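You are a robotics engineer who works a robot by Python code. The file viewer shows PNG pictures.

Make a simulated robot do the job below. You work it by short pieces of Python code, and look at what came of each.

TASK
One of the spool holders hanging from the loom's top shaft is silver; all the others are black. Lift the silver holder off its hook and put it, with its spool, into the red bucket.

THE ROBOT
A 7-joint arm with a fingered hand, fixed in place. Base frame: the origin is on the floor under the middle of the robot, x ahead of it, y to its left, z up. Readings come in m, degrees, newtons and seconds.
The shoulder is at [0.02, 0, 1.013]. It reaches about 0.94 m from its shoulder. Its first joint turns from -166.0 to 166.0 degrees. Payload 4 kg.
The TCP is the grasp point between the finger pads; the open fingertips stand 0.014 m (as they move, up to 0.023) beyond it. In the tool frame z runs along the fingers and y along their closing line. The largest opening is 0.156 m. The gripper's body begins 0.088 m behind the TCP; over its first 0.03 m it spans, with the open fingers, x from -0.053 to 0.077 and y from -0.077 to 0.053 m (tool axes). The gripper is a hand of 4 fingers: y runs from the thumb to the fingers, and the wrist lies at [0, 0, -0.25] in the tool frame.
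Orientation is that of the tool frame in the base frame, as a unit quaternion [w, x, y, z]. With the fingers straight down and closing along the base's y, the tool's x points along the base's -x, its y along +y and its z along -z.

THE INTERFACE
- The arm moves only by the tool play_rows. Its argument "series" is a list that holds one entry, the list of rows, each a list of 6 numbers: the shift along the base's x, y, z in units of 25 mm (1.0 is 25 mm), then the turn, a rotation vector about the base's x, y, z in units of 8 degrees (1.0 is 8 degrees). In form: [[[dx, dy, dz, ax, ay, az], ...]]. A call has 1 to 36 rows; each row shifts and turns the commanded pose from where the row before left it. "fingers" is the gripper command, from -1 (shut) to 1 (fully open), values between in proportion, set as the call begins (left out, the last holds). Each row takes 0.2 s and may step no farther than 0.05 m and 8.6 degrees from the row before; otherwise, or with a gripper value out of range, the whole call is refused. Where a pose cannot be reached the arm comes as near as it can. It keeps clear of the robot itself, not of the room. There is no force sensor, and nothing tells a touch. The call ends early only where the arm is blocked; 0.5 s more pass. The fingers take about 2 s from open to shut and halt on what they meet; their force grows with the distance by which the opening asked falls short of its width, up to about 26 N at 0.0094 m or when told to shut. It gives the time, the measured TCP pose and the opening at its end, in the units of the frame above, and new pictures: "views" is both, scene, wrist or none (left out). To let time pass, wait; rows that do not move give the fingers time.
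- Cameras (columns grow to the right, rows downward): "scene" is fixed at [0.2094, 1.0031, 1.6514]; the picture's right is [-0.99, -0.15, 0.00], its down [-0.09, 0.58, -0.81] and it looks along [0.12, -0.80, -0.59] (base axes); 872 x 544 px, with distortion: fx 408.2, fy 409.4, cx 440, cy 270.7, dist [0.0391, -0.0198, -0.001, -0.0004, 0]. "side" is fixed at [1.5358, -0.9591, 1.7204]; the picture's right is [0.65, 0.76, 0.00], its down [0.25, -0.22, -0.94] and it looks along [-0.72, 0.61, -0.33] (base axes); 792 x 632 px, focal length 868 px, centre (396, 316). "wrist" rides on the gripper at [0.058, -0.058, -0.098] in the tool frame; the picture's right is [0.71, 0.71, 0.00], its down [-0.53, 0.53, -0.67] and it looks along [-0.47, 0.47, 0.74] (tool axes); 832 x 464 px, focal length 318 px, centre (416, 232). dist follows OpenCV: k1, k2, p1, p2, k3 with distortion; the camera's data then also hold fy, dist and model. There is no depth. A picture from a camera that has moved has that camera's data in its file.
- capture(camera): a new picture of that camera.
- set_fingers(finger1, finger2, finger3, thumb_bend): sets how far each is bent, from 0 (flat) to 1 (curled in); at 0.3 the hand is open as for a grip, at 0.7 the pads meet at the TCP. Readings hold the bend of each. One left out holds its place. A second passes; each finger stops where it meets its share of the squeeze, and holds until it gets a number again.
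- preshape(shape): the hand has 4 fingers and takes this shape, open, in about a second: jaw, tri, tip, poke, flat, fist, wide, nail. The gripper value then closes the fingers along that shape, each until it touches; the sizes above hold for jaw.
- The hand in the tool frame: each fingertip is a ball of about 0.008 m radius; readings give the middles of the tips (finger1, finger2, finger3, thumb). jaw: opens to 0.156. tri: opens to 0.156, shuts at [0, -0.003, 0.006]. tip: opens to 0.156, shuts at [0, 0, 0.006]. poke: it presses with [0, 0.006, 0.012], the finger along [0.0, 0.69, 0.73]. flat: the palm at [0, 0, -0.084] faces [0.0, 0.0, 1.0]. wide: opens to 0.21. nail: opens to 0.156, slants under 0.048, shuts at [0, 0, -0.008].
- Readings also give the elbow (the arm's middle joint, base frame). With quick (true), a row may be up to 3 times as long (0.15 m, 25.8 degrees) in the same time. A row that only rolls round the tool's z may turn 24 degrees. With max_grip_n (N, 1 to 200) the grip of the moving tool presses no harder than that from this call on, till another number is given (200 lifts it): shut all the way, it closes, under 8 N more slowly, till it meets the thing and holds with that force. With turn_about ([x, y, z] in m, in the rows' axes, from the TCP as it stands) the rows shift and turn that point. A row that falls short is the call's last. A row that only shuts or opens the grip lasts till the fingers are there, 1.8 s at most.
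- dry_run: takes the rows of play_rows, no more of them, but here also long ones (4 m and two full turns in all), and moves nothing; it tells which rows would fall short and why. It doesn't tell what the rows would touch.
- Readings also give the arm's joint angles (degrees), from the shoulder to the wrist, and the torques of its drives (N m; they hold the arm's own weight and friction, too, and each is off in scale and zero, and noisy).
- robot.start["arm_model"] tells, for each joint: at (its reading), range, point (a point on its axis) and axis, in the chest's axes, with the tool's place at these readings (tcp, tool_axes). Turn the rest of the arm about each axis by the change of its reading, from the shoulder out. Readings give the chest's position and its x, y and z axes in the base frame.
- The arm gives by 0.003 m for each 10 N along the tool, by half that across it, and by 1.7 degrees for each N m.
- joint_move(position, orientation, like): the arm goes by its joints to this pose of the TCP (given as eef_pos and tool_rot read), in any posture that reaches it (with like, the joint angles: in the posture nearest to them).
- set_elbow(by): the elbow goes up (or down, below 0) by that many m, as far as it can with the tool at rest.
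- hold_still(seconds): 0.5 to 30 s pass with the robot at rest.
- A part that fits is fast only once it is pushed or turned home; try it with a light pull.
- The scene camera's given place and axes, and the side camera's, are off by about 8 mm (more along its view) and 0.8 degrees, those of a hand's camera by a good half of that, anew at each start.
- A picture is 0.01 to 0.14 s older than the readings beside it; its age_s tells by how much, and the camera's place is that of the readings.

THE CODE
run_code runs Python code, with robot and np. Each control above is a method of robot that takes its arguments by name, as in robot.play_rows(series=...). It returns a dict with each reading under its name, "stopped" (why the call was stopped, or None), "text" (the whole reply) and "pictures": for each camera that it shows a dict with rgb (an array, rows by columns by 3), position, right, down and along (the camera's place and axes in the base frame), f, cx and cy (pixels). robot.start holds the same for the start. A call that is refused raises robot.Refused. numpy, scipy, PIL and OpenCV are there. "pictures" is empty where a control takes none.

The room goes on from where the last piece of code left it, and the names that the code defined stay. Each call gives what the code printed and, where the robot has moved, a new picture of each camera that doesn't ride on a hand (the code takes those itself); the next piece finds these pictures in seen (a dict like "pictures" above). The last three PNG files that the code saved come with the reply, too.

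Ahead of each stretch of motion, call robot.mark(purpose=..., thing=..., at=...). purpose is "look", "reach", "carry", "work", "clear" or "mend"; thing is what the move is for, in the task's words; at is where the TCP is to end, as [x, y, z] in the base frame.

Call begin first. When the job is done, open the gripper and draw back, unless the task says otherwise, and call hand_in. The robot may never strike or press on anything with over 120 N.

Request:
begin()

```text
The code runs in /workdir/runs/start0.
time: 0.0
eef_pos: [0.5193, -0.1079, 1.0958]
tool_rot: [0.0, 0.0, 1.0, 0.0]
grip_width: 0.1561
shape: jaw
bend: [0.3, 0.3, 0.3, 0.3]
fingertips: [[0.0863, 0.0, 0.0058], [0.0006, 0.0861, 0.0061], [-0.0855, -0.0002, 0.0053], [0.0, -0.0852, 0.0066]]
joint angles: [46.2, 26.9, 51.5, 69.6, 159.2, -92.7, 91.0]
joint torques: [-0.8, -12.97, 4.06, -12.21, 0.18, -0.23, 0.09]
elbow: [0.1565, -0.0994, 1.2919]
chest position: [0.001, -0.0008, 1.0135]
chest axes: [[1.0, 0.0, 0.0], [0.0, 1.0, 0.0], [0.0, 0.0, 1.0]]
at 0 s; pictures: scene, side
```

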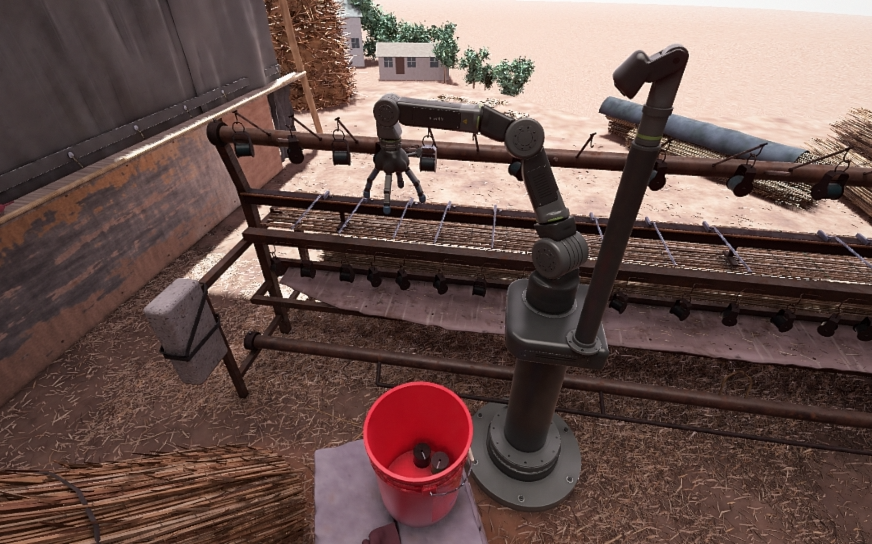

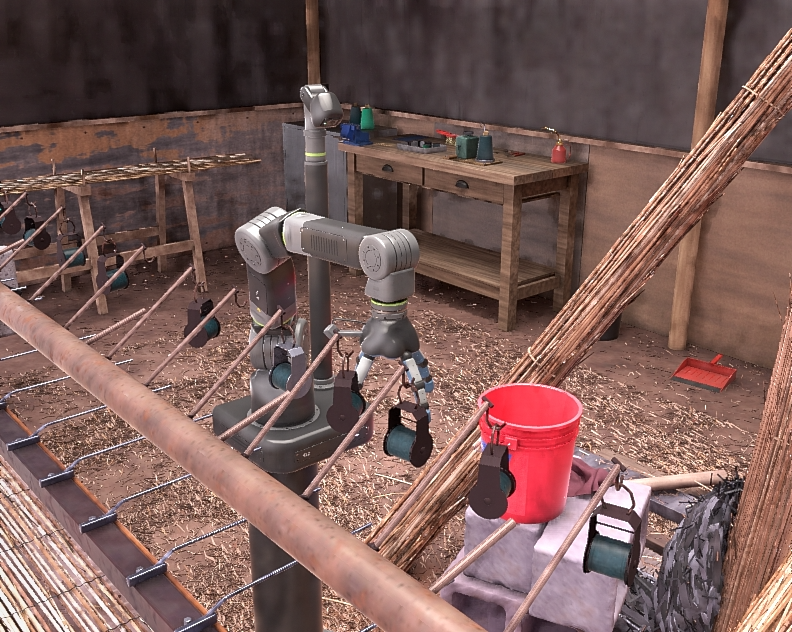

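```python
from PIL import Image
import cv2, os
print(robot.start.keys())
print(robot.start['arm_model'])
P={}
for c in ['scene','side','wrist']:
    r=robot.capture(camera=c)
    P[c]=r['pictures'][c]
    print(c,{k:v for k,v in P[c].items() if k!='rgb'})
def crop(pic,box,s,name):
    im=Image.fromarray(pic['rgb'] if isinstance(pic,dict) else pic).crop(box)
    im=im.resize((int(im.width*s),int(im.height*s)),Image.BICUBIC); im.save(name)
crop(P['scene'],(380,100,480,200),9,'a.png')
crop(P['side'],(230,290,380,440),7,'b.png')
crop(P['wrist'],(0,0,832,464),1.5,'c.png')
```

```text
dict_keys(['stopped', 'text', 'time', 'eef_pos', 'tool_rot', 'grip_width', 'shape', 'bend', 'fingertips', 'joint angles', 'joint torques', 'elbow', 'chest position', 'chest axes', 'pictures', 'arm_model'])
{'at': [46.23, 26.91, 51.48, 69.59, 159.24, -92.65, 91.01], 'range': [[-164.0, 164.0], [-84.0, 118.0], [-147.0, 147.0], [2.0, 147.0], [-164.0, 164.0], [-115.0, 55.0], [-172.0, 172.0]], 'point': [[0.02, 0.0, -0.1647], [0.02, 0.0, 0.0], [0.0506, -0.0319, 0.0871], [0.1574, -0.1012, 0.2799], [0.2724, -0.1124, 0.3202], [0.5198, -0.1081, 0.3318], [0.5199, -0.1081, 0.2618]], 'axis': [[0.0, 0.0, -1.0], [0.7221, 0.6918, 0.0], [0.3131, -0.3268, 0.8917], [-0.0329, 0.9346, 0.3541], [0.9988, 0.0174, 0.0468], [0.0174, -0.9998, -0.0001], [0.0006, 0.0001, -1.0]], 'slides': [False, False, False, False, False, False, False], 'tcp': [0.52, -0.1081, 0.0814], 'tool_axes': [[-1.0, 0.0001, -0.0006], [0.0001, 1.0, 0.0001], [0.0006, 0.0001, -1.0]]}
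scene {'position': array([0.2094, 1.0031, 1.6514]), 'right': array([-0.9884, -0.1521,  0.    ]), 'down': array([-0.0895,  0.5812, -0.8088]), 'along': array([ 0.1231, -0.7994, -0.588 ]), 'f': 408.2, 'cx': 440.0, 'cy': 270.7, 'fy': 409.4, 'dist': array([ 0.0391, -0.0198, -0.001 , -0.0004,  0.    ]), 'model': 'radial', 'age_s': 0.094}
side {'position': array([ 1.5358, -0.9591,  1.7204]), 'right': array([0.6481, 0.7616, 0.    ]), 'down': array([ 0.2543, -0.2164, -0.9426]), 'along': array([-0.7179,  0.6109, -0.3339]), 'f': 868.2, 'cx': 396.0, 'cy': 316.0, 'age_s': 0.114}
wrist {'position': array([ 0.4608, -0.1656,  1.193 ]), 'right': array([-0.7081,  0.7061,  0.002 ]), 'down': array([0.5264, 0.5259, 0.6681]), 'along': array([ 0.4707,  0.4742, -0.7441]), 'f': 318.3, 'cx': 416.0, 'cy': 232.0, 'age_s': 0.094}
at 0 s; pictures: a.png, b.png, c.png
```

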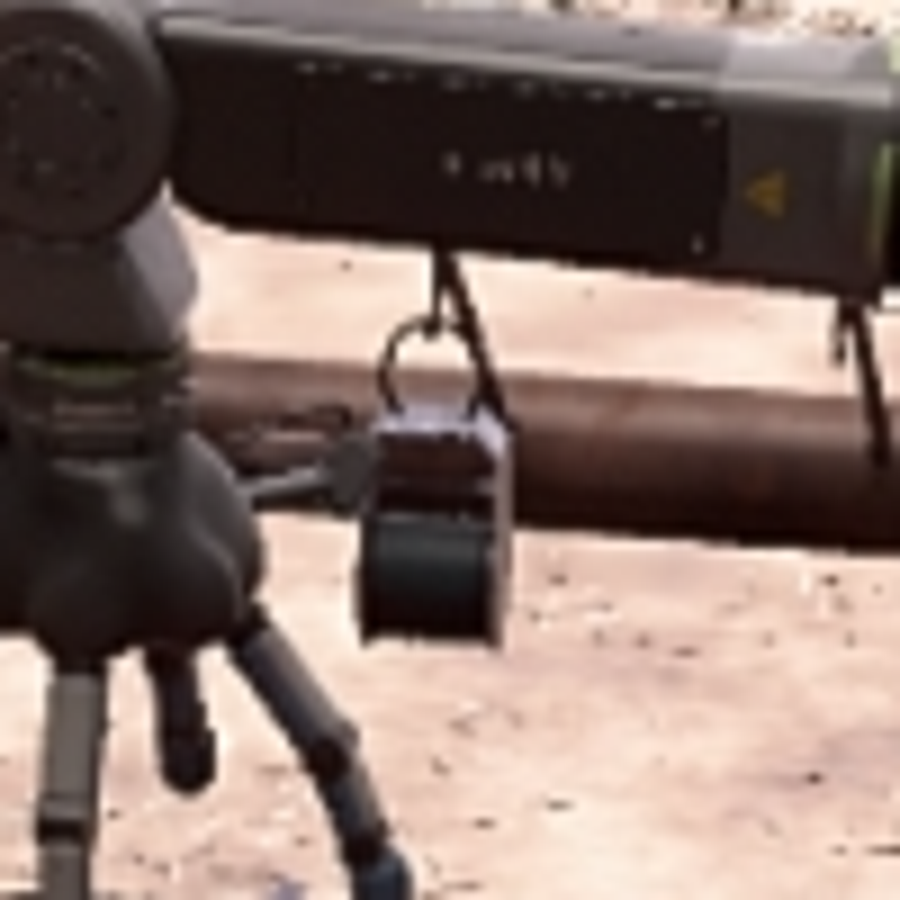

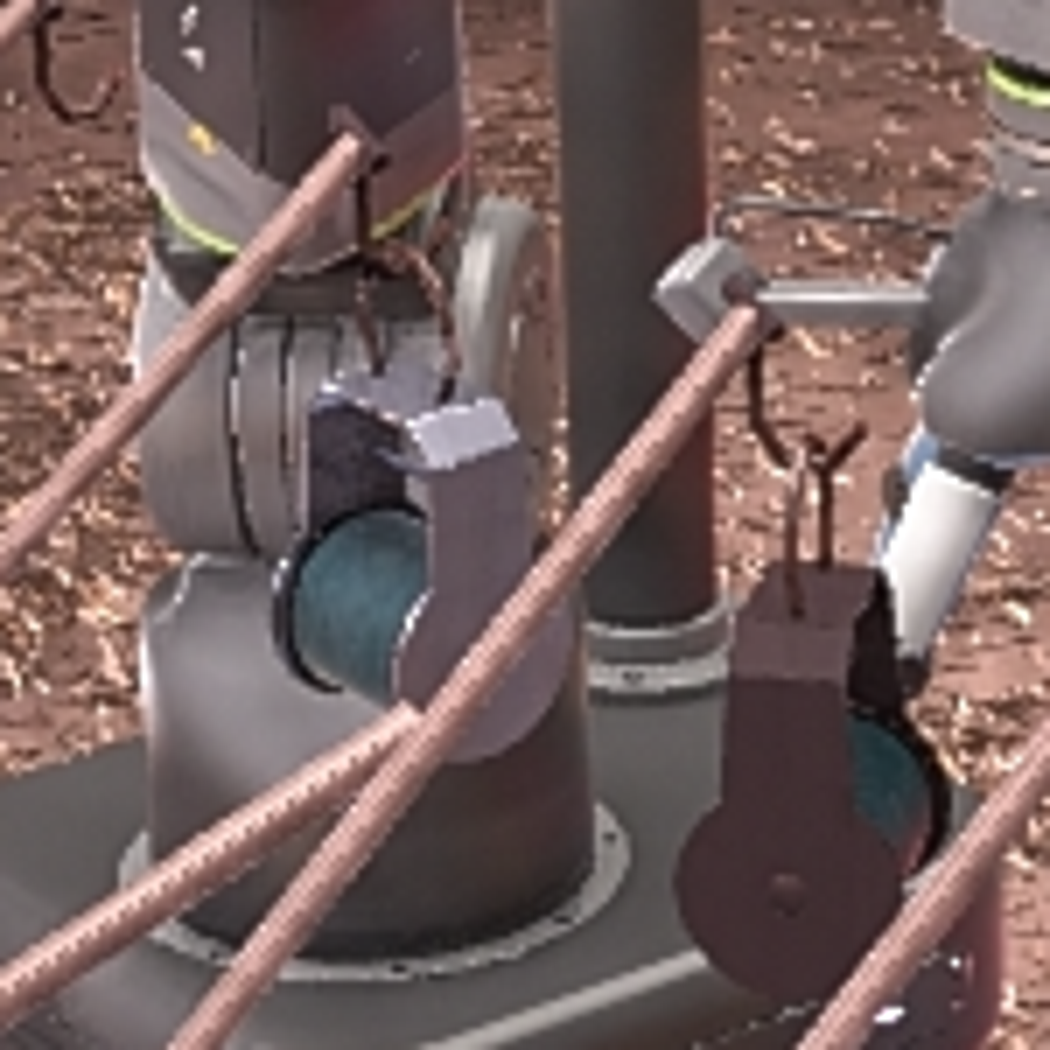

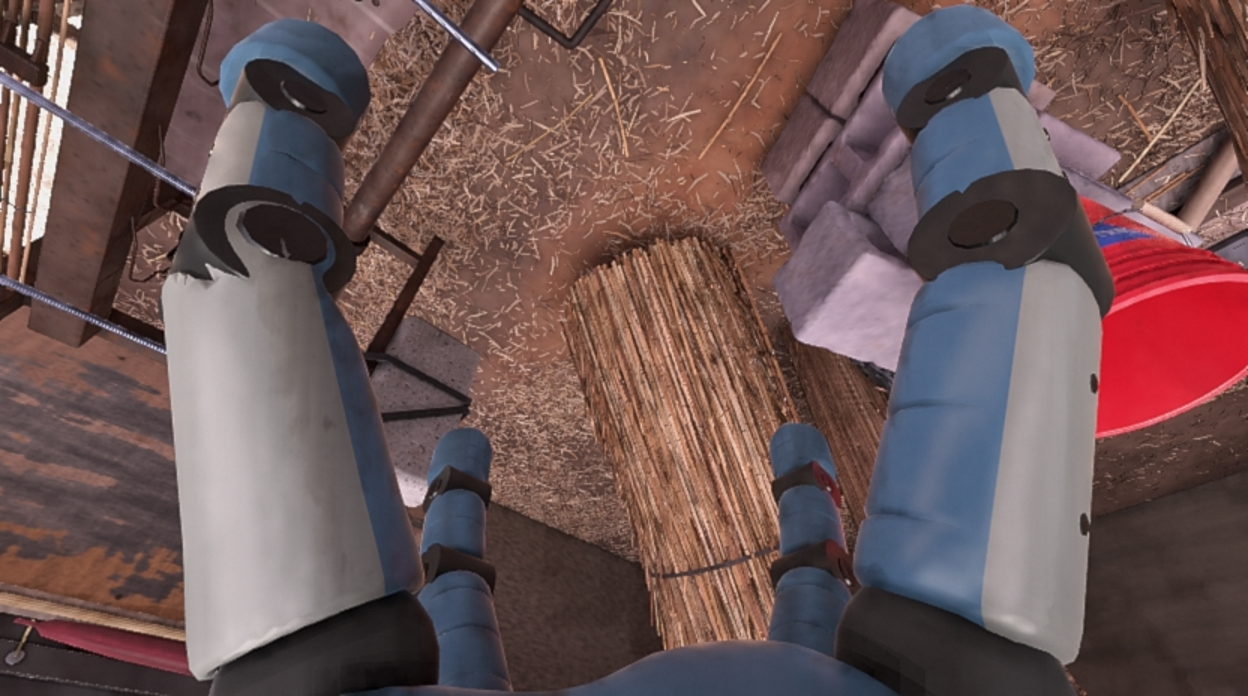

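```python
def ray(p,uv):
    fy=p.get('fy',p['f'])
    if p.get('dist') is not None:
        K=np.array([[p['f'],0,p['cx']],[0,fy,p['cy']],[0,0,1]])
        x,y=cv2.undistortPoints(np.array([[uv]],float),K,np.array(p['dist'],float))[0,0]
    else:
        x,y=(uv[0]-p['cx'])/p['f'],(uv[1]-p['cy'])/fy
    d=x*p['right']+y*p['down']+p['along']
    return np.array(p['position']),d/np.linalg.norm(d)
def proj(p,X):
    X=np.atleast_2d(X)-p['position']
    c=np.stack([X@p['right'],X@p['down'],X@p['along']],1)
    fy=p.get('fy',p['f'])
    K=np.array([[p['f'],0,p['cx']],[0,fy,p['cy']],[0,0,1]])
    d=np.array(p['dist'],float) if p.get('dist') is not None else np.zeros(5)
    return cv2.projectPoints(c,np.zeros(3),np.zeros(3),K,d)[0][:,0]
def tri(*obs):
    A=np.zeros((3,3));b=np.zeros(3)
    rs=[ray(p,uv) for p,uv in obs]
    for o,d in rs:
        M=np.eye(3)-np.outer(d,d);A+=M;b+=M@o
    X=np.linalg.solve(A,b)
    return X,[round(float(np.linalg.norm((np.eye(3)-np.outer(d,d))@(X-o))),4) for o,d in rs]
np.set_printoptions(precision=4,suppress=True)
sc,sd=P['scene'],P['side']
print('ringtop',tri((sc,(428,135.8)),(sd,(287.1,326.4))))
print('plate top',tri((sc,(428,146.2)),(sd,(288.5,346))))
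print('spool',tri((sc,(427.5,163.5)),(sd,(288.5,379))))
print('bucket',tri((sc,(418,430)),(sd,(530,406))))
from scipy.spatial.transform import Rotation as R
def rot(q): return R.from_quat([q[1],q[2],q[3],q[0]])
s=robot.start
tips=np.array(s['eef_pos'])+rot(s['tool_rot']).apply(np.array(s['fingertips']))
print(tips);print(proj(sc,tips));print(proj(sd,tips))
crop(sc,(200,70,560,260),4,'a.png')
crop(sd,(160,260,660,600),3,'b.png')
crop(sc,(330,360,530,544),5,'c.png')
```

```text
ringtop (array([ 0.4388, -0.251 ,  1.2425]), [0.0022, 0.0022])
plate top (array([ 0.4396, -0.2508,  1.2098]), [0.0017, 0.0017])
spool (array([ 0.442 , -0.2542,  1.1531]), [0.0029, 0.0029])
bucket (array([0.3322, 0.4872, 0.837 ]), [0.0064, 0.0064])
[[ 0.433  -0.1079  1.09  ]
 [ 0.5187 -0.0218  1.0897]
 [ 0.6048 -0.1081  1.0905]
 [ 0.5193 -0.1931  1.0892]]
[[422.9221 201.0191]
 [388.4078 212.3079]
 [368.3121 196.9183]
 [401.5865 187.5929]]
[[358.099  389.9038]
 [427.3608 392.3107]
 [423.774  423.2918]
 [349.5169 421.2297]]
at 0 s; pictures: a.png, b.png, c.png
```

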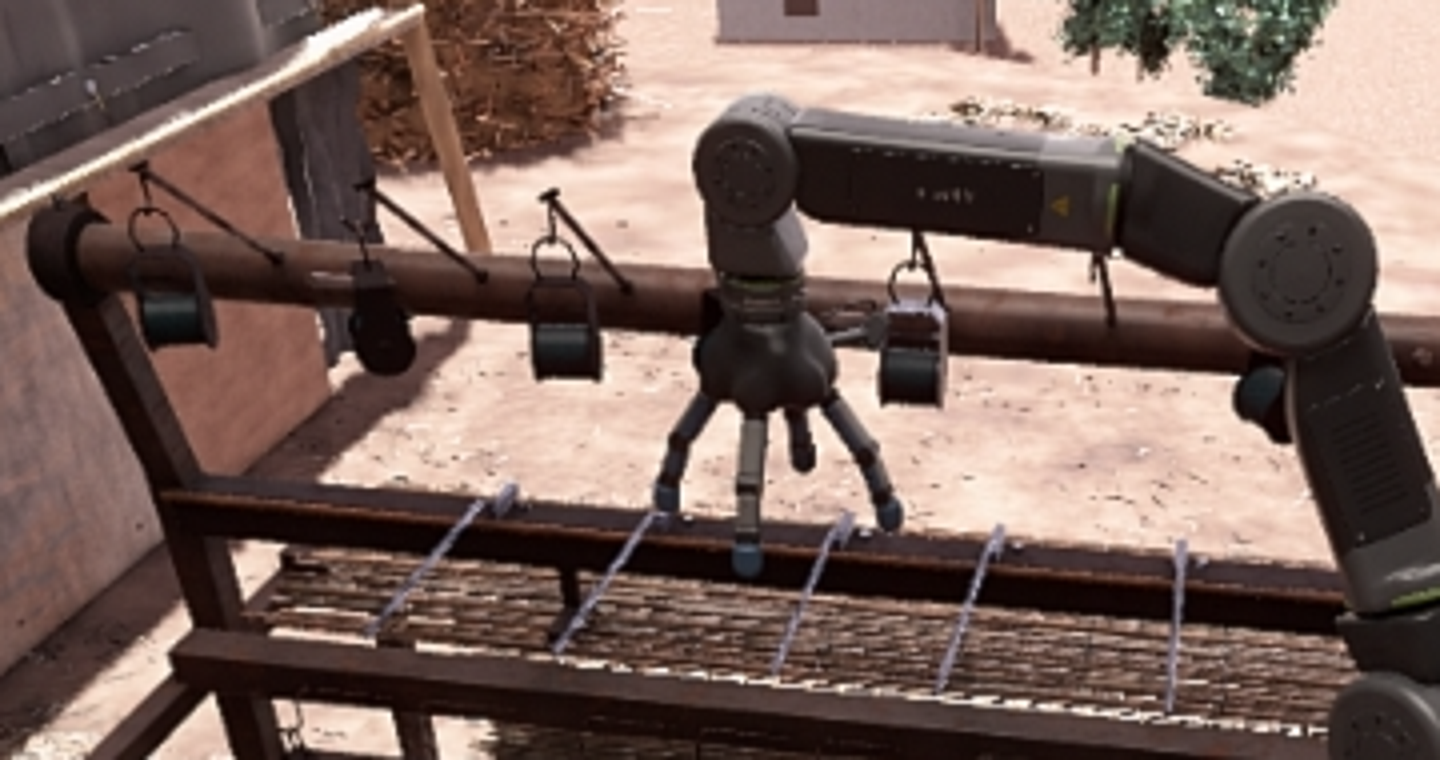

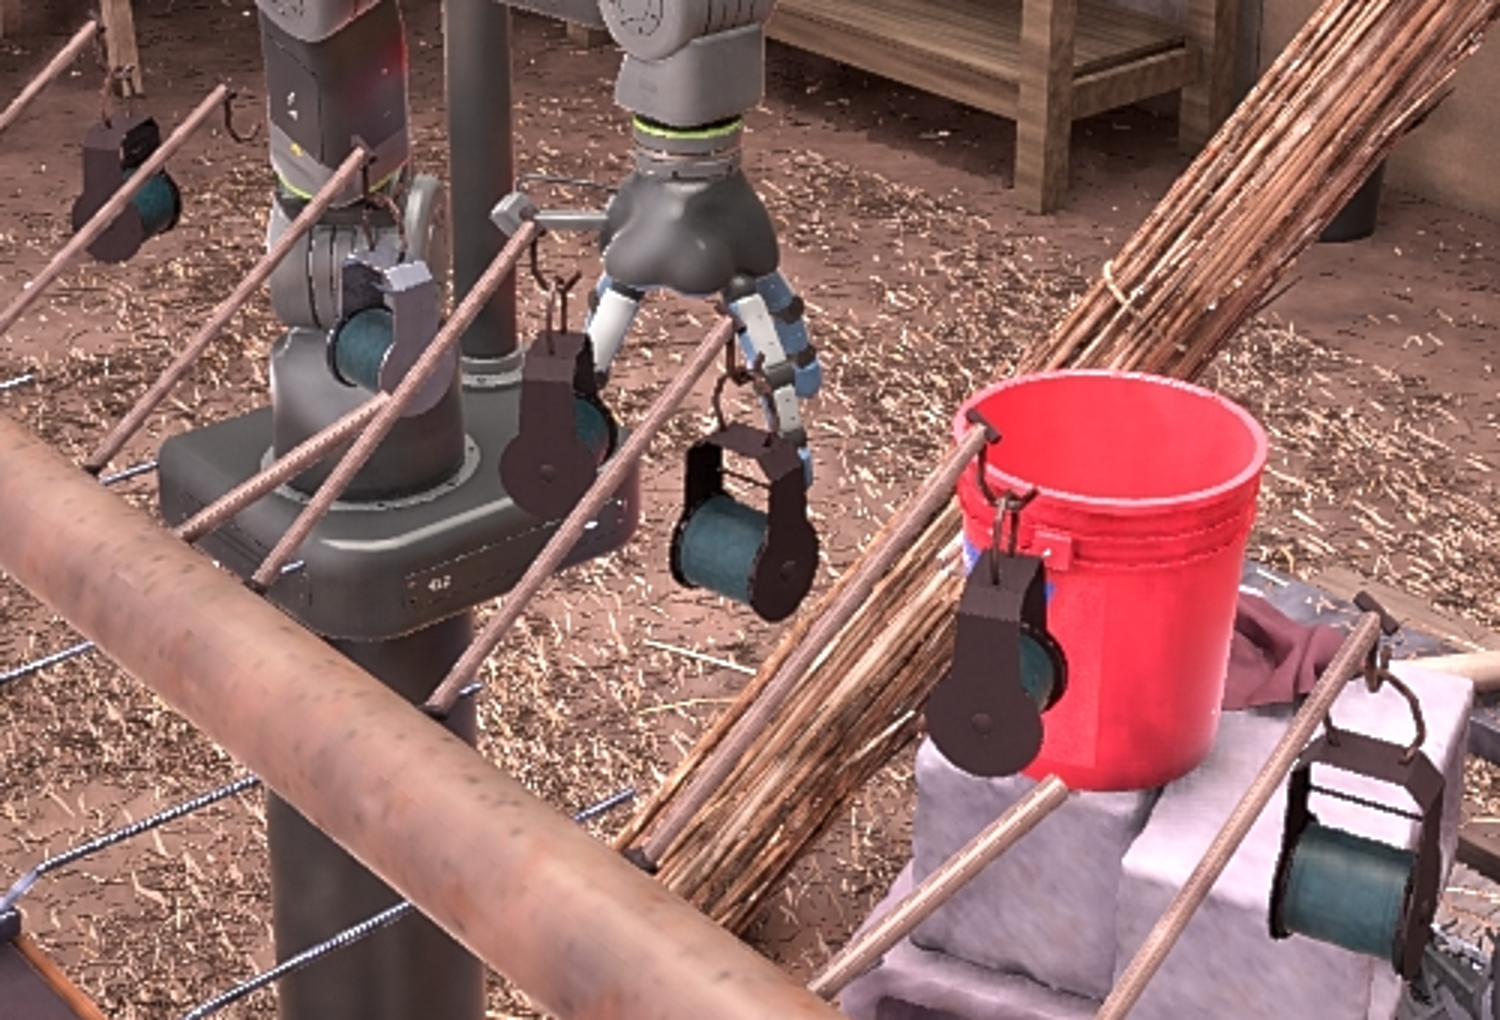

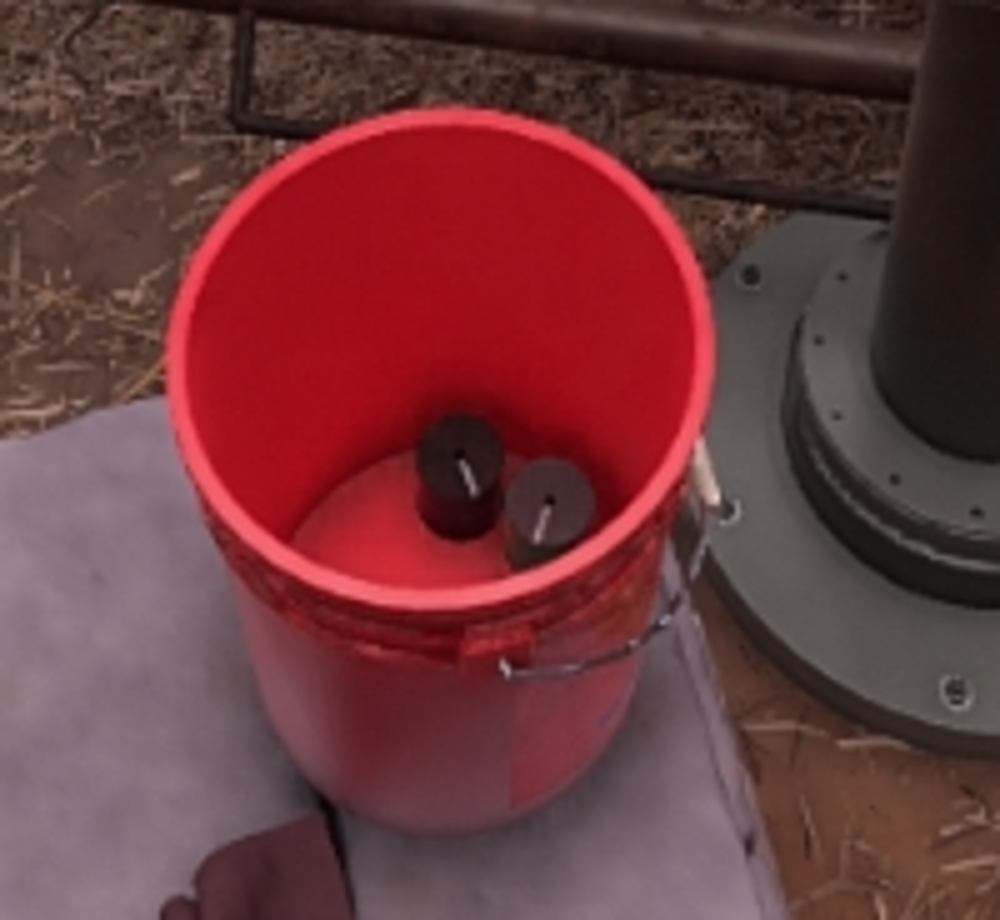

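```python
def cropg(pic,box,s,name,pts=None,step=10,gamma=1.0):
    from PIL import ImageDraw
    a=pic['rgb'] if isinstance(pic,dict) else pic
    if gamma!=1: a=(255*(a/255.)**gamma).astype(np.uint8)
    im=Image.fromarray(a).crop(box)
    im=im.resize((int(im.width*s),int(im.height*s)),Image.LANCZOS)
    d=ImageDraw.Draw(im)
    for u in range((box[0]//step+1)*step,box[2],step):
        x=(u-box[0]+0.5)*s; d.line([(x,0),(x,8)],fill=(255,255,0)); d.text((x+2,8),str(u),fill=(255,255,0))
    for v in range((box[1]//step+1)*step,box[3],step):
        y=(v-box[1]+0.5)*s; d.line([(0,y),(8,y)],fill=(255,255,0)); d.text((10,y-5),str(v),fill=(255,255,0))
    if pts is not None:
        for u,v in pts:
            x=(u-box[0]+0.5)*s;y=(v-box[1]+0.5)*s
            d.ellipse([x-2,y-2,x+2,y+2],fill=(0,255,0))
    im.save(name)
cropg(sd,(225,280,315,360),13,'a.png',gamma=0.8)
cropg(sd,(320,320,450,440),9,'b.png',proj(sd,tips))
cropg(sc,(355,115,490,225),9,'c.png',proj(sc,tips),gamma=0.7)
```

```text
at 0 s; pictures: a.png, b.png, c.png
```

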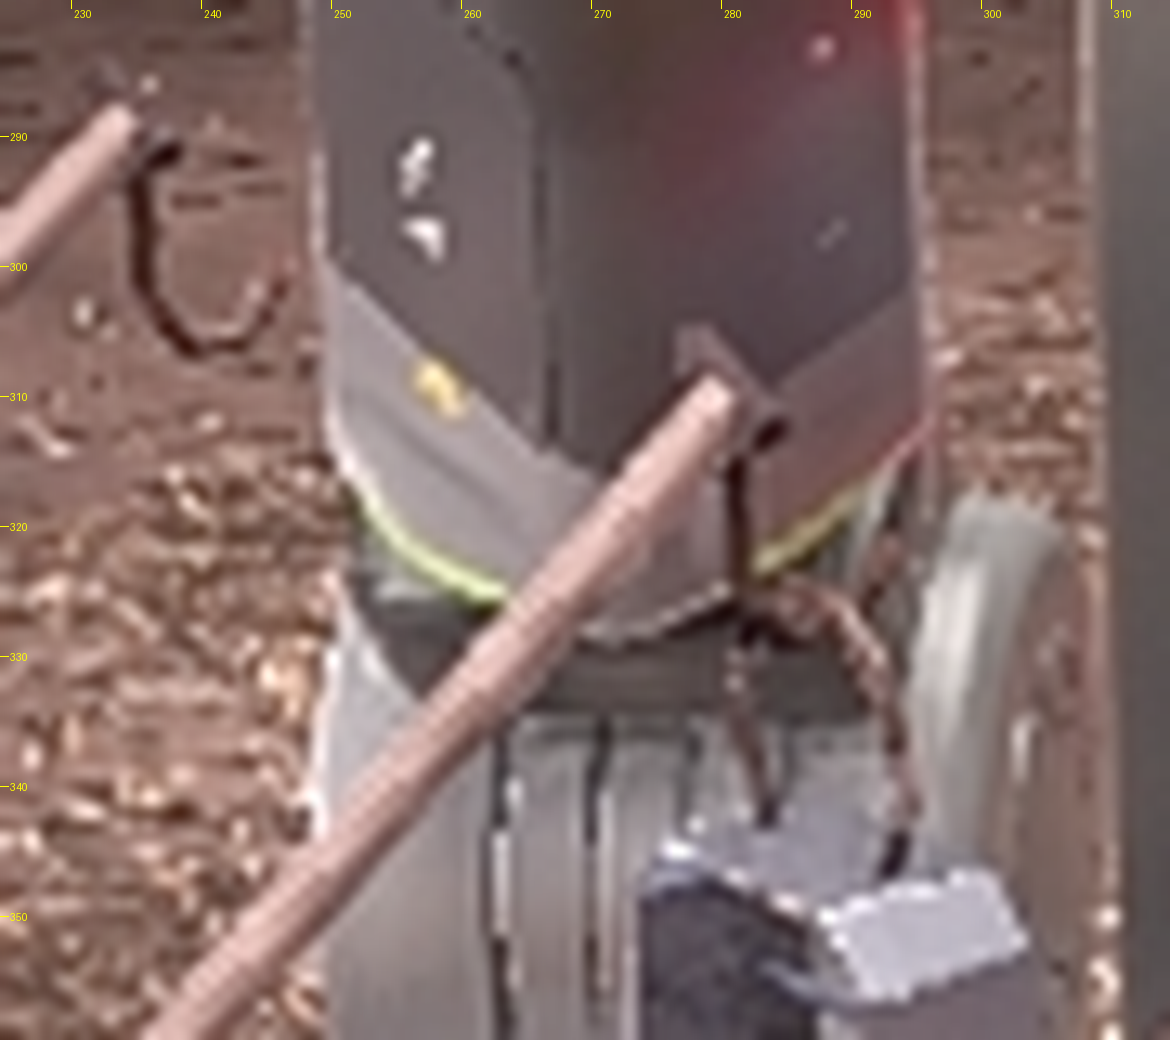

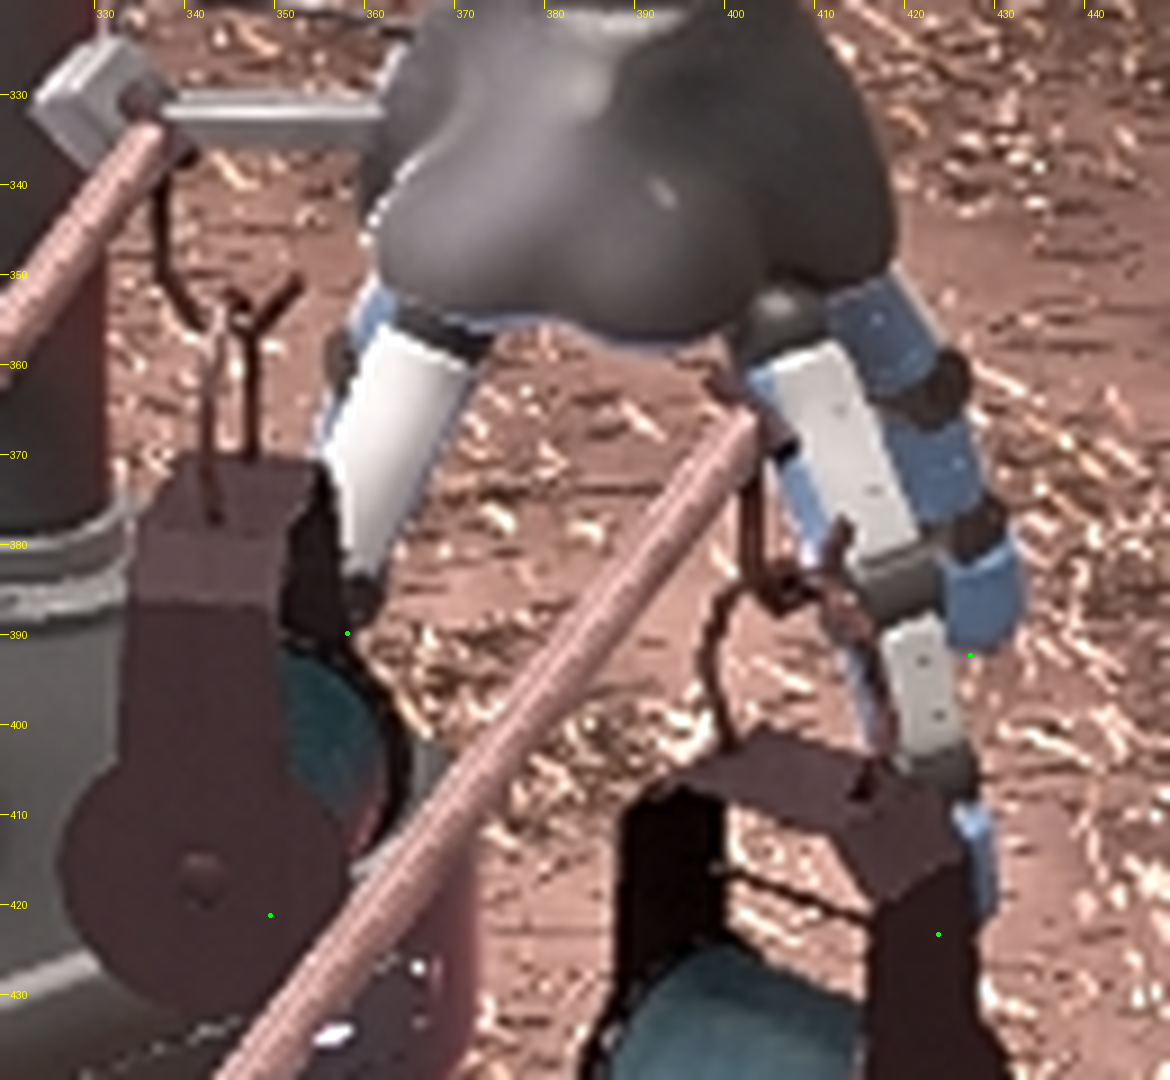

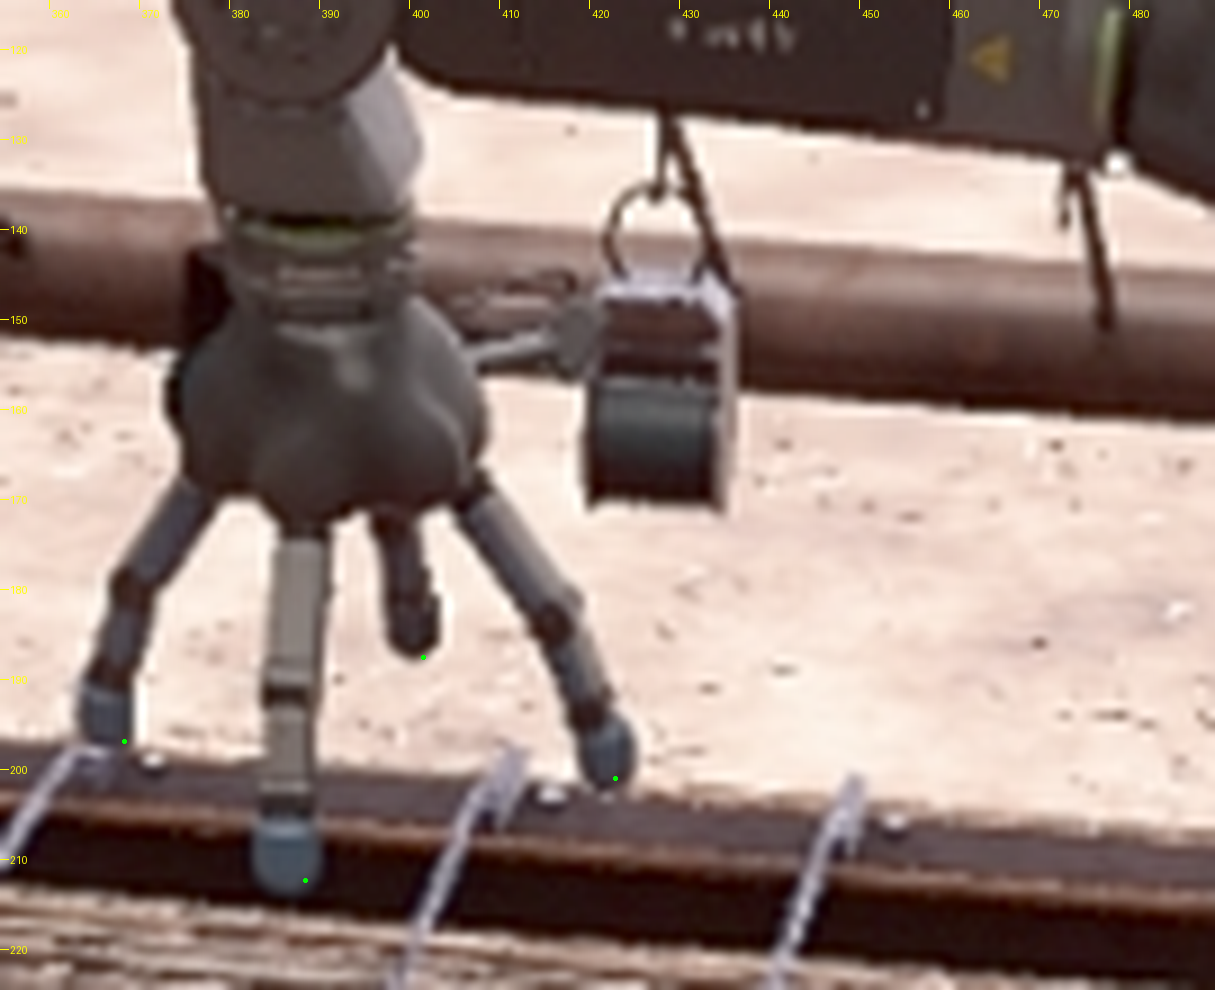

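```python
def corr(p,X,uv):
    p=dict(p)
    X=np.atleast_2d(X)
    from scipy.optimize import least_squares
    def mk(w):
        r=R.from_rotvec(w[0]*p['right']+w[1]*p['down']); q=dict(p)
        for k in ['right','down','along']: q[k]=r.apply(p[k])
        return q
    res=least_squares(lambda w:(proj(mk(w),X)-np.array(uv)).ravel(),[0,0])
    print(np.degrees(res.x),res.fun)
    return mk(res.x)
sc2=corr(sc,tips,[(422.0,199.2),(386.4,210.5),(366.2,194.7),(400.3,184.9)])
sd2=corr(sd,tips[1:3],[(428.6,387.3),(425.4,418)])
print('ringtop',tri((sc2,(427.5,135.3)),(sd2,(286.5,325.3))))
print('ringfoot -x',tri((sc2,(432.1,145.8)),(sd2,(283.5,342.7))))
print('ringfoot +x',tri((sc2,(423.8,145.2)),(sd2,(293,346.5))))
print('spool',tri((sc2,(427.2,163.2)),(sd2,(289.5,379))))
cropg(sd,(465,370,600,540),6,'a.png')
cropg(sc,(350,370,490,540),6,'b.png',gamma=0.7)
cropg(sd,(260,335,330,410),14,'c.png',gamma=0.8)
```

```text
[-0.2845  0.2129] [-0.6176 -0.2963  0.4194 -0.307   0.467   0.0512 -0.2933  0.5283]
[-0.3366 -0.0956] [ 0.1956 -0.1228 -0.1958  0.1221]
ringtop (array([ 0.4363, -0.2538,  1.236 ]), [0.0019, 0.0019])
ringfoot -x (array([ 0.4228, -0.2533,  1.2031]), [0.0006, 0.0006])
ringfoot +x (array([ 0.449 , -0.2523,  1.204 ]), [0.0009, 0.0009])
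spool (array([ 0.4395, -0.2554,  1.145 ]), [0.0011, 0.0011])
at 0 s; pictures: a.png, b.png, c.png
```

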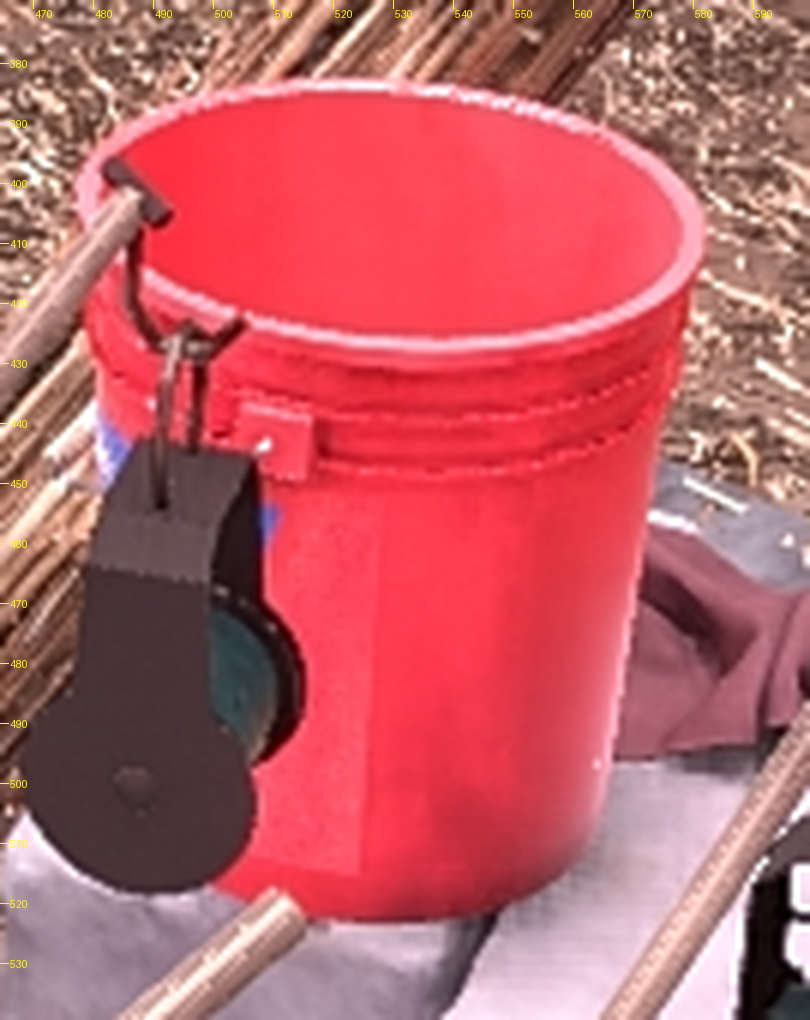

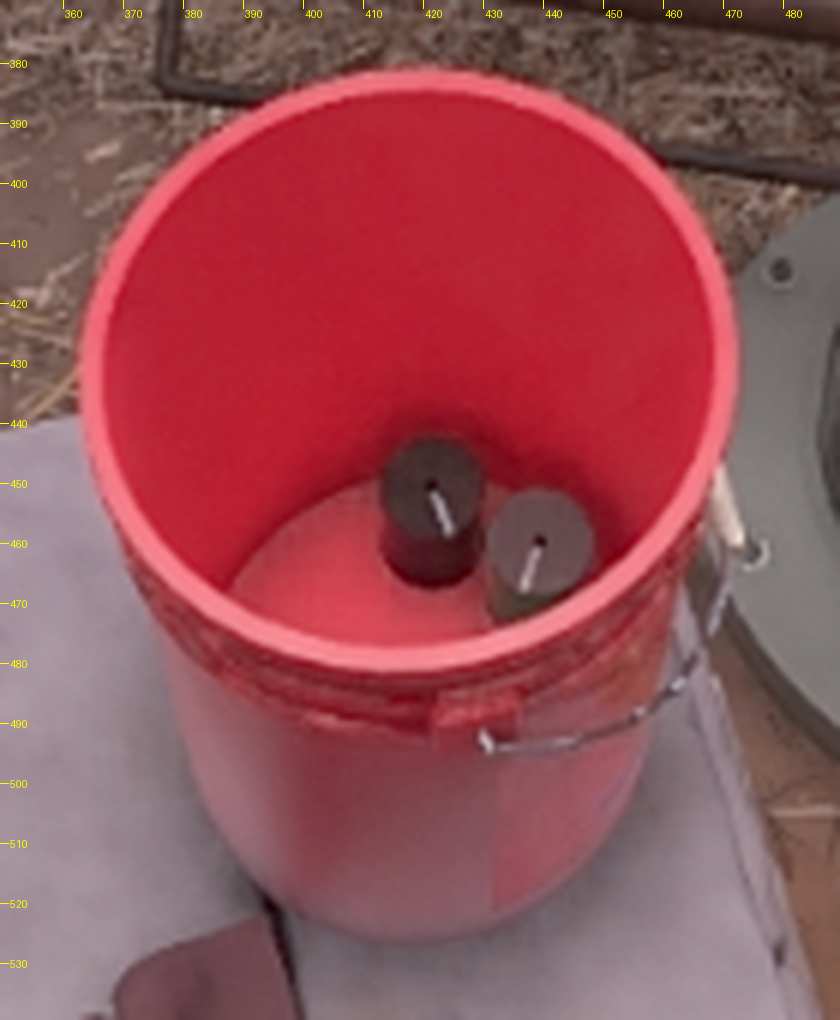

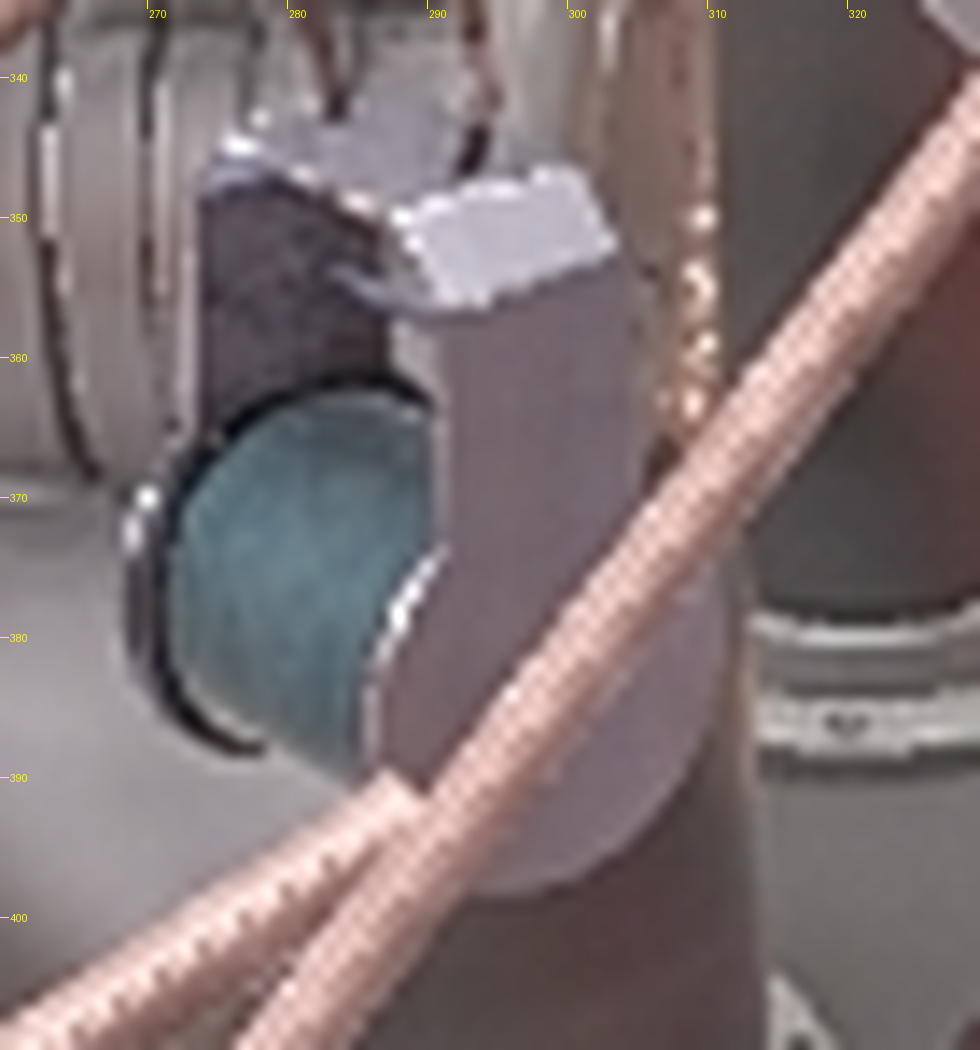

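```python
from scipy.optimize import least_squares
def c2p(box,s,pts): return [(x/s+box[0]-0.5,y/s+box[1]-0.5) for x,y in pts]
rim_sc=c2p((350,370),6,[(420,69),(80,370),(738,350),(390,672),(175,165),(655,158),(170,580),(635,575)])
rim_sd=c2p((465,370),6,[(370,78),(77,195),(707,228),(430,353),(560,108),(620,320),(250,328),(200,100)])
def hit(p,uv,z):
    o,d=ray(p,uv); return o+d*(z-o[2])/d[2]
def fr(v):
    out=[]
    for p,L in ((sc2,rim_sc),(sd2,rim_sd)):
        for uv in L: out.append(np.linalg.norm(hit(p,uv,v[2])[:2]-v[:2])-v[3])
    return out
r=least_squares(fr,[0.33,0.49,0.83,0.13]);print(r.x,r.fun)
rimfit=r.x
bot_sc=c2p((350,370),6,[(400,942),(260,892),(560,880),(215,830),(620,800)])
bot_sd=c2p((465,370),6,[(380,923),(500,908),(580,868),(250,905)])
for nm,p,L in (('sc',sc2,bot_sc),('sd',sd2,bot_sd)):
    r=least_squares(lambda v:[np.linalg.norm(hit(p,uv,v[0])[:2]-rimfit[:2])-v[1] for uv in L],[0.55,0.11]);print(nm,r.x,r.fun)
def fb(v):
    out=[]
    for p,L in ((sc2,bot_sc),(sd2,bot_sd)):
        for uv in L: out.append(np.linalg.norm(hit(p,uv,v[2])[:2]-v[:2])-v[3])
    return out
r=least_squares(fb,[0.33,0.49,0.55,0.11]);print(r.x,r.fun)
zb=r.x[2]
print('inner floor',[hit(sc2,uv,zb+0.008) for uv in c2p((350,370),6,[(232,585),(290,515),(370,478)])])
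for z in (zb+0.05,zb+0.06): print('spools',hit(sc2,(421.3,450.3),z),hit(sc2,(439.5,459.7),z))
print('spool base',hit(sc2,(421.3,467.3),zb+0.008), 'top near edge',hit(sc2,(421.3,458.5),zb+0.055))
print('inner rim',np.linalg.norm(hit(sc2,c2p((350,370),6,[(101,370)])[0],rimfit[2])[:2]-rimfit[:2]))
am=robot.start['arm_model']; C=np.array([0,0,1.013])
def fk(q):
    T=np.eye(4); pts=[]
    for i in range(7):
        a=np.array(am['axis'][i]);p=np.array(am['point'][i])
        pts.append((T@np.r_[p,1])[:3]+C)
        Ri=R.from_rotvec(a/np.linalg.norm(a)*np.radians(q[i]-am['at'][i])).as_matrix()
        Ti=np.eye(4);Ti[:3,:3]=Ri;Ti[:3,3]=p-Ri@p
        T=T@Ti
    tcp=(T@np.r_[am['tcp'],1])[:3]+C
    return tcp,T[:3,:3]@np.array(am['tool_axes']).T,np.array(pts)
print(fk(am['at']))
```

```text
[0.3321 0.4802 0.8326 0.1221] [-0.0026  0.0035 -0.0045  0.0029  0.0022 -0.0045  0.0026 -0.0021  0.0021
  0.0057 -0.0058  0.001  -0.0001 -0.0052  0.0036  0.0012]
sc [0.5963 0.1067] [ 0.0037  0.0068 -0.0045  0.0043 -0.0103]
sd [0.5658 0.0919] [-0.0018 -0.0031  0.0001  0.0048]
[0.3376 0.4777 0.578  0.1029] [ 0.003   0.0051 -0.0017  0.0028 -0.0047  0.0005 -0.0045 -0.0074  0.0068]
inner floor [array([0.4284, 0.4577, 0.586 ]), array([0.4105, 0.4227, 0.586 ]), array([0.3783, 0.4001, 0.586 ])]
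spools [0.3445 0.4229 0.628 ] [0.2932 0.4409 0.628 ]
spools [0.3432 0.4286 0.638 ] [0.2924 0.4464 0.638 ]
spool base [0.3413 0.4455 0.586 ] top near edge [0.3397 0.4476 0.633 ]
inner rim 0.11797302178734097
(array([ 0.52  , -0.1081,  1.0944]), array([[-1.    ,  0.0001,  0.0006],
       [ 0.0001,  1.    ,  0.0001],
       [-0.0006,  0.0001, -1.    ]]), array([[ 0.02  ,  0.    ,  0.8483],
       [ 0.02  ,  0.    ,  1.013 ],
       [ 0.0506, -0.0319,  1.1001],
       [ 0.1574, -0.1012,  1.2929],
       [ 0.2724, -0.1124,  1.3332],
       [ 0.5198, -0.1081,  1.3448],
       [ 0.5199, -0.1081,  1.2748]]))
at 0 s; pictures: none, as the robot has not moved
```

```python
def toolR(z,c):
    z=np.array(z,float);z/=np.linalg.norm(z);c=np.array(c,float);c=c-z*(c@z);c/=np.linalg.norm(c)
    d=np.cross(z,c)  # (x+y)/sqrt2
    x=(c+d)/np.sqrt(2);y=(d-c)/np.sqrt(2)
    return R.from_matrix(np.stack([x,y,z],1))
cur_p=np.array(robot.start['eef_pos']);cur_R=rot(robot.start['tool_rot'])
Rg=toolR([0,-1,0],[-1,0,0]);print(Rg.as_matrix(),np.degrees((Rg*cur_R.inv()).magnitude()))
Rb=toolR([0,0,-1],[-0.35,-0.93,0])
def rows_from(poses,p0=None,R0=None):
    p0=cur_p if p0 is None else p0;R0=cur_R if R0 is None else R0
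    rows=[]
    for p,Rr in poses:
        rows.append([float(v) for v in np.r_[(np.array(p)-p0)/0.025,np.degrees((Rr*R0.inv()).as_rotvec())/8]])
        p0=np.array(p,float);R0=Rr
    return rows
way=[([0.436,-0.13,1.162],Rg),([0.436,-0.254,1.162],Rg),([0.436,-0.254,1.18],Rg),([0.436,-0.17,1.19],Rg),([0.33,0.52,0.95],Rb),([0.325,0.52,0.61],Rb)]
r=robot.dry_run(series=[rows_from(way)]);print(r['text'])
print(r.keys())
```

```text
[[-0.7071  0.7071  0.    ]
 [ 0.      0.     -1.    ]
 [-0.7071 -0.7071  0.    ]] 98.42105811814942
every row is in reach
fingertips at the last pose, as now bent (base frame): [[0.247, 0.484, 0.603], [0.29, 0.598, 0.603], [0.404, 0.555, 0.603], [0.361, 0.441, 0.603]]
dict_keys(['stopped', 'text', 'every row is in reach', 'fingertips at the last pose, as now bent (base frame)', 'pictures'])
at 0 s; pictures: scene, side
```

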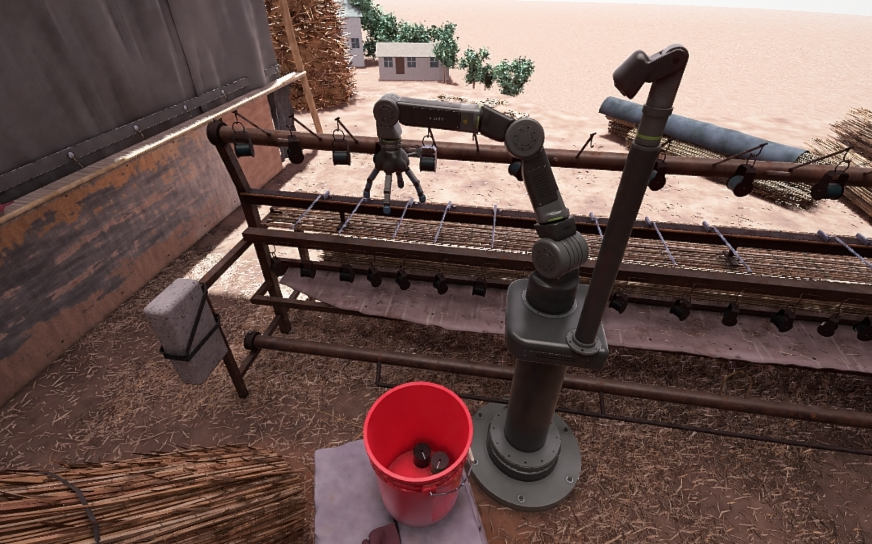

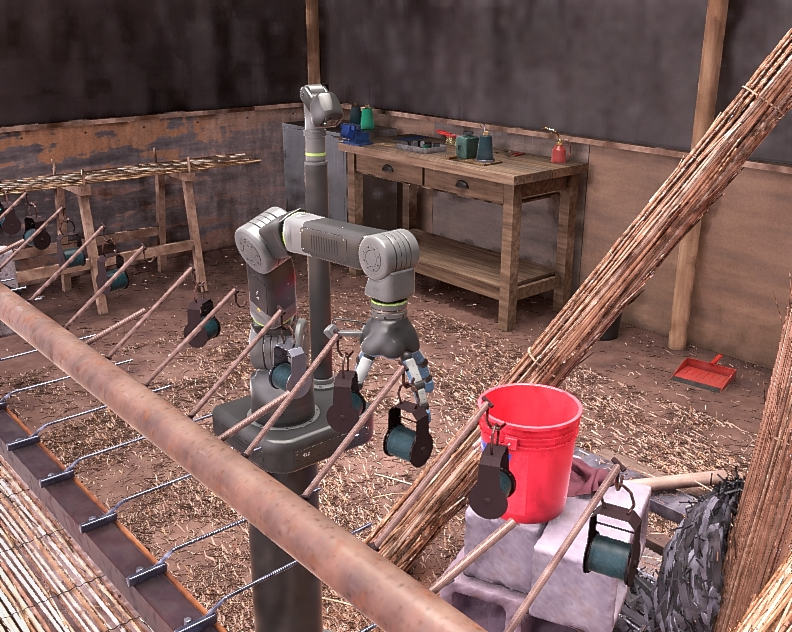

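```python
def ease(t): return t*t*(3-2*t)
def trap(n,k=3):
    w=np.array([min(1,(i+1)/(k+0.0),(n-i)/(k+0.0)) for i in range(n)]);return np.cumsum(w)/w.sum()
def slerp(R0,R1,t): return R.from_rotvec((R1*R0.inv()).as_rotvec()*t)*R0
def show(r):
    for k in ['stopped','time','eef_pos','tool_rot','grip_width','bend','fingertips','joint angles','joint torques','elbow']: print(k,r.get(k))
def play(poses,**kw):
    global cur_p,cur_R,last
    rows=rows_from(poses)
    last=robot.play_rows(series=[rows],**kw)
    cur_p=np.array(poses[-1][0],float);cur_R=poses[-1][1]
    show(last)
    print('err mm',(np.array(last['eef_pos'])-cur_p)*1000,'deg',np.degrees((rot(last['tool_rot'])*cur_R.inv()).as_rotvec()))
    return last
goal=np.array([0.436,-0.15,1.162])
poses=[]
for t in trap(16):
    p=cur_p+(goal-cur_p)*np.array([t,t**3,t]);poses.append((p,slerp(cur_R,Rg,t)))
tl=np.array(robot.start['fingertips'])
print('min tip y',min((p+Rr.apply(tl))[:,1].min() for p,Rr in poses))
print(np.abs(np.linalg.norm(np.array(rows_from(poses))[:,3:],axis=1)).max()*8)
robot.mark(purpose='reach',thing='silver spool holder',at=[0.436,-0.254,1.162])
r=play(poses,views='wrist')
W1=robot.capture(camera='wrist')['pictures']['wrist']
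print({k:v for k,v in W1.items() if k!='rgb'})
cropg(W1,(0,0,832,464),1.7,'a.png',step=50)
```

```text
min tip y -0.1932719758520413
7.030075579867832
stopped None
time 3.6
eef_pos [0.4369, -0.1491, 1.1613]
tool_rot [0.272, 0.27, 0.654, -0.653]
grip_width 0.1561
bend [0.3, 0.3, 0.3, 0.3]
fingertips [[0.0863, 0.0, 0.0058], [0.0006, 0.0861, 0.0061], [-0.0855, -0.0002, 0.0053], [0.0, -0.0852, 0.0066]]
joint angles [26.9, 15.3, 45.5, 111.3, 90.3, -110.3, 168.9]
joint torques [-1.2, -8.98, 1.52, -11.24, -0.55, -0.77, 0.1]
elbow [0.1299, -0.0252, 1.3181]
err mm [ 0.9  0.9 -0.7] deg [ 0.0128 -0.0466  0.1806]
{'position': array([ 0.3524, -0.0509,  1.1604]), 'right': array([ 0.0014, -0.0001, -1.    ]), 'down': array([0.7408, 0.6717, 0.001 ]), 'along': array([ 0.6717, -0.7408,  0.0009]), 'f': 318.3, 'cx': 416.0, 'cy': 232.0, 'age_s': 0.099}
at 4 s; pictures: scene, side, a.png
```

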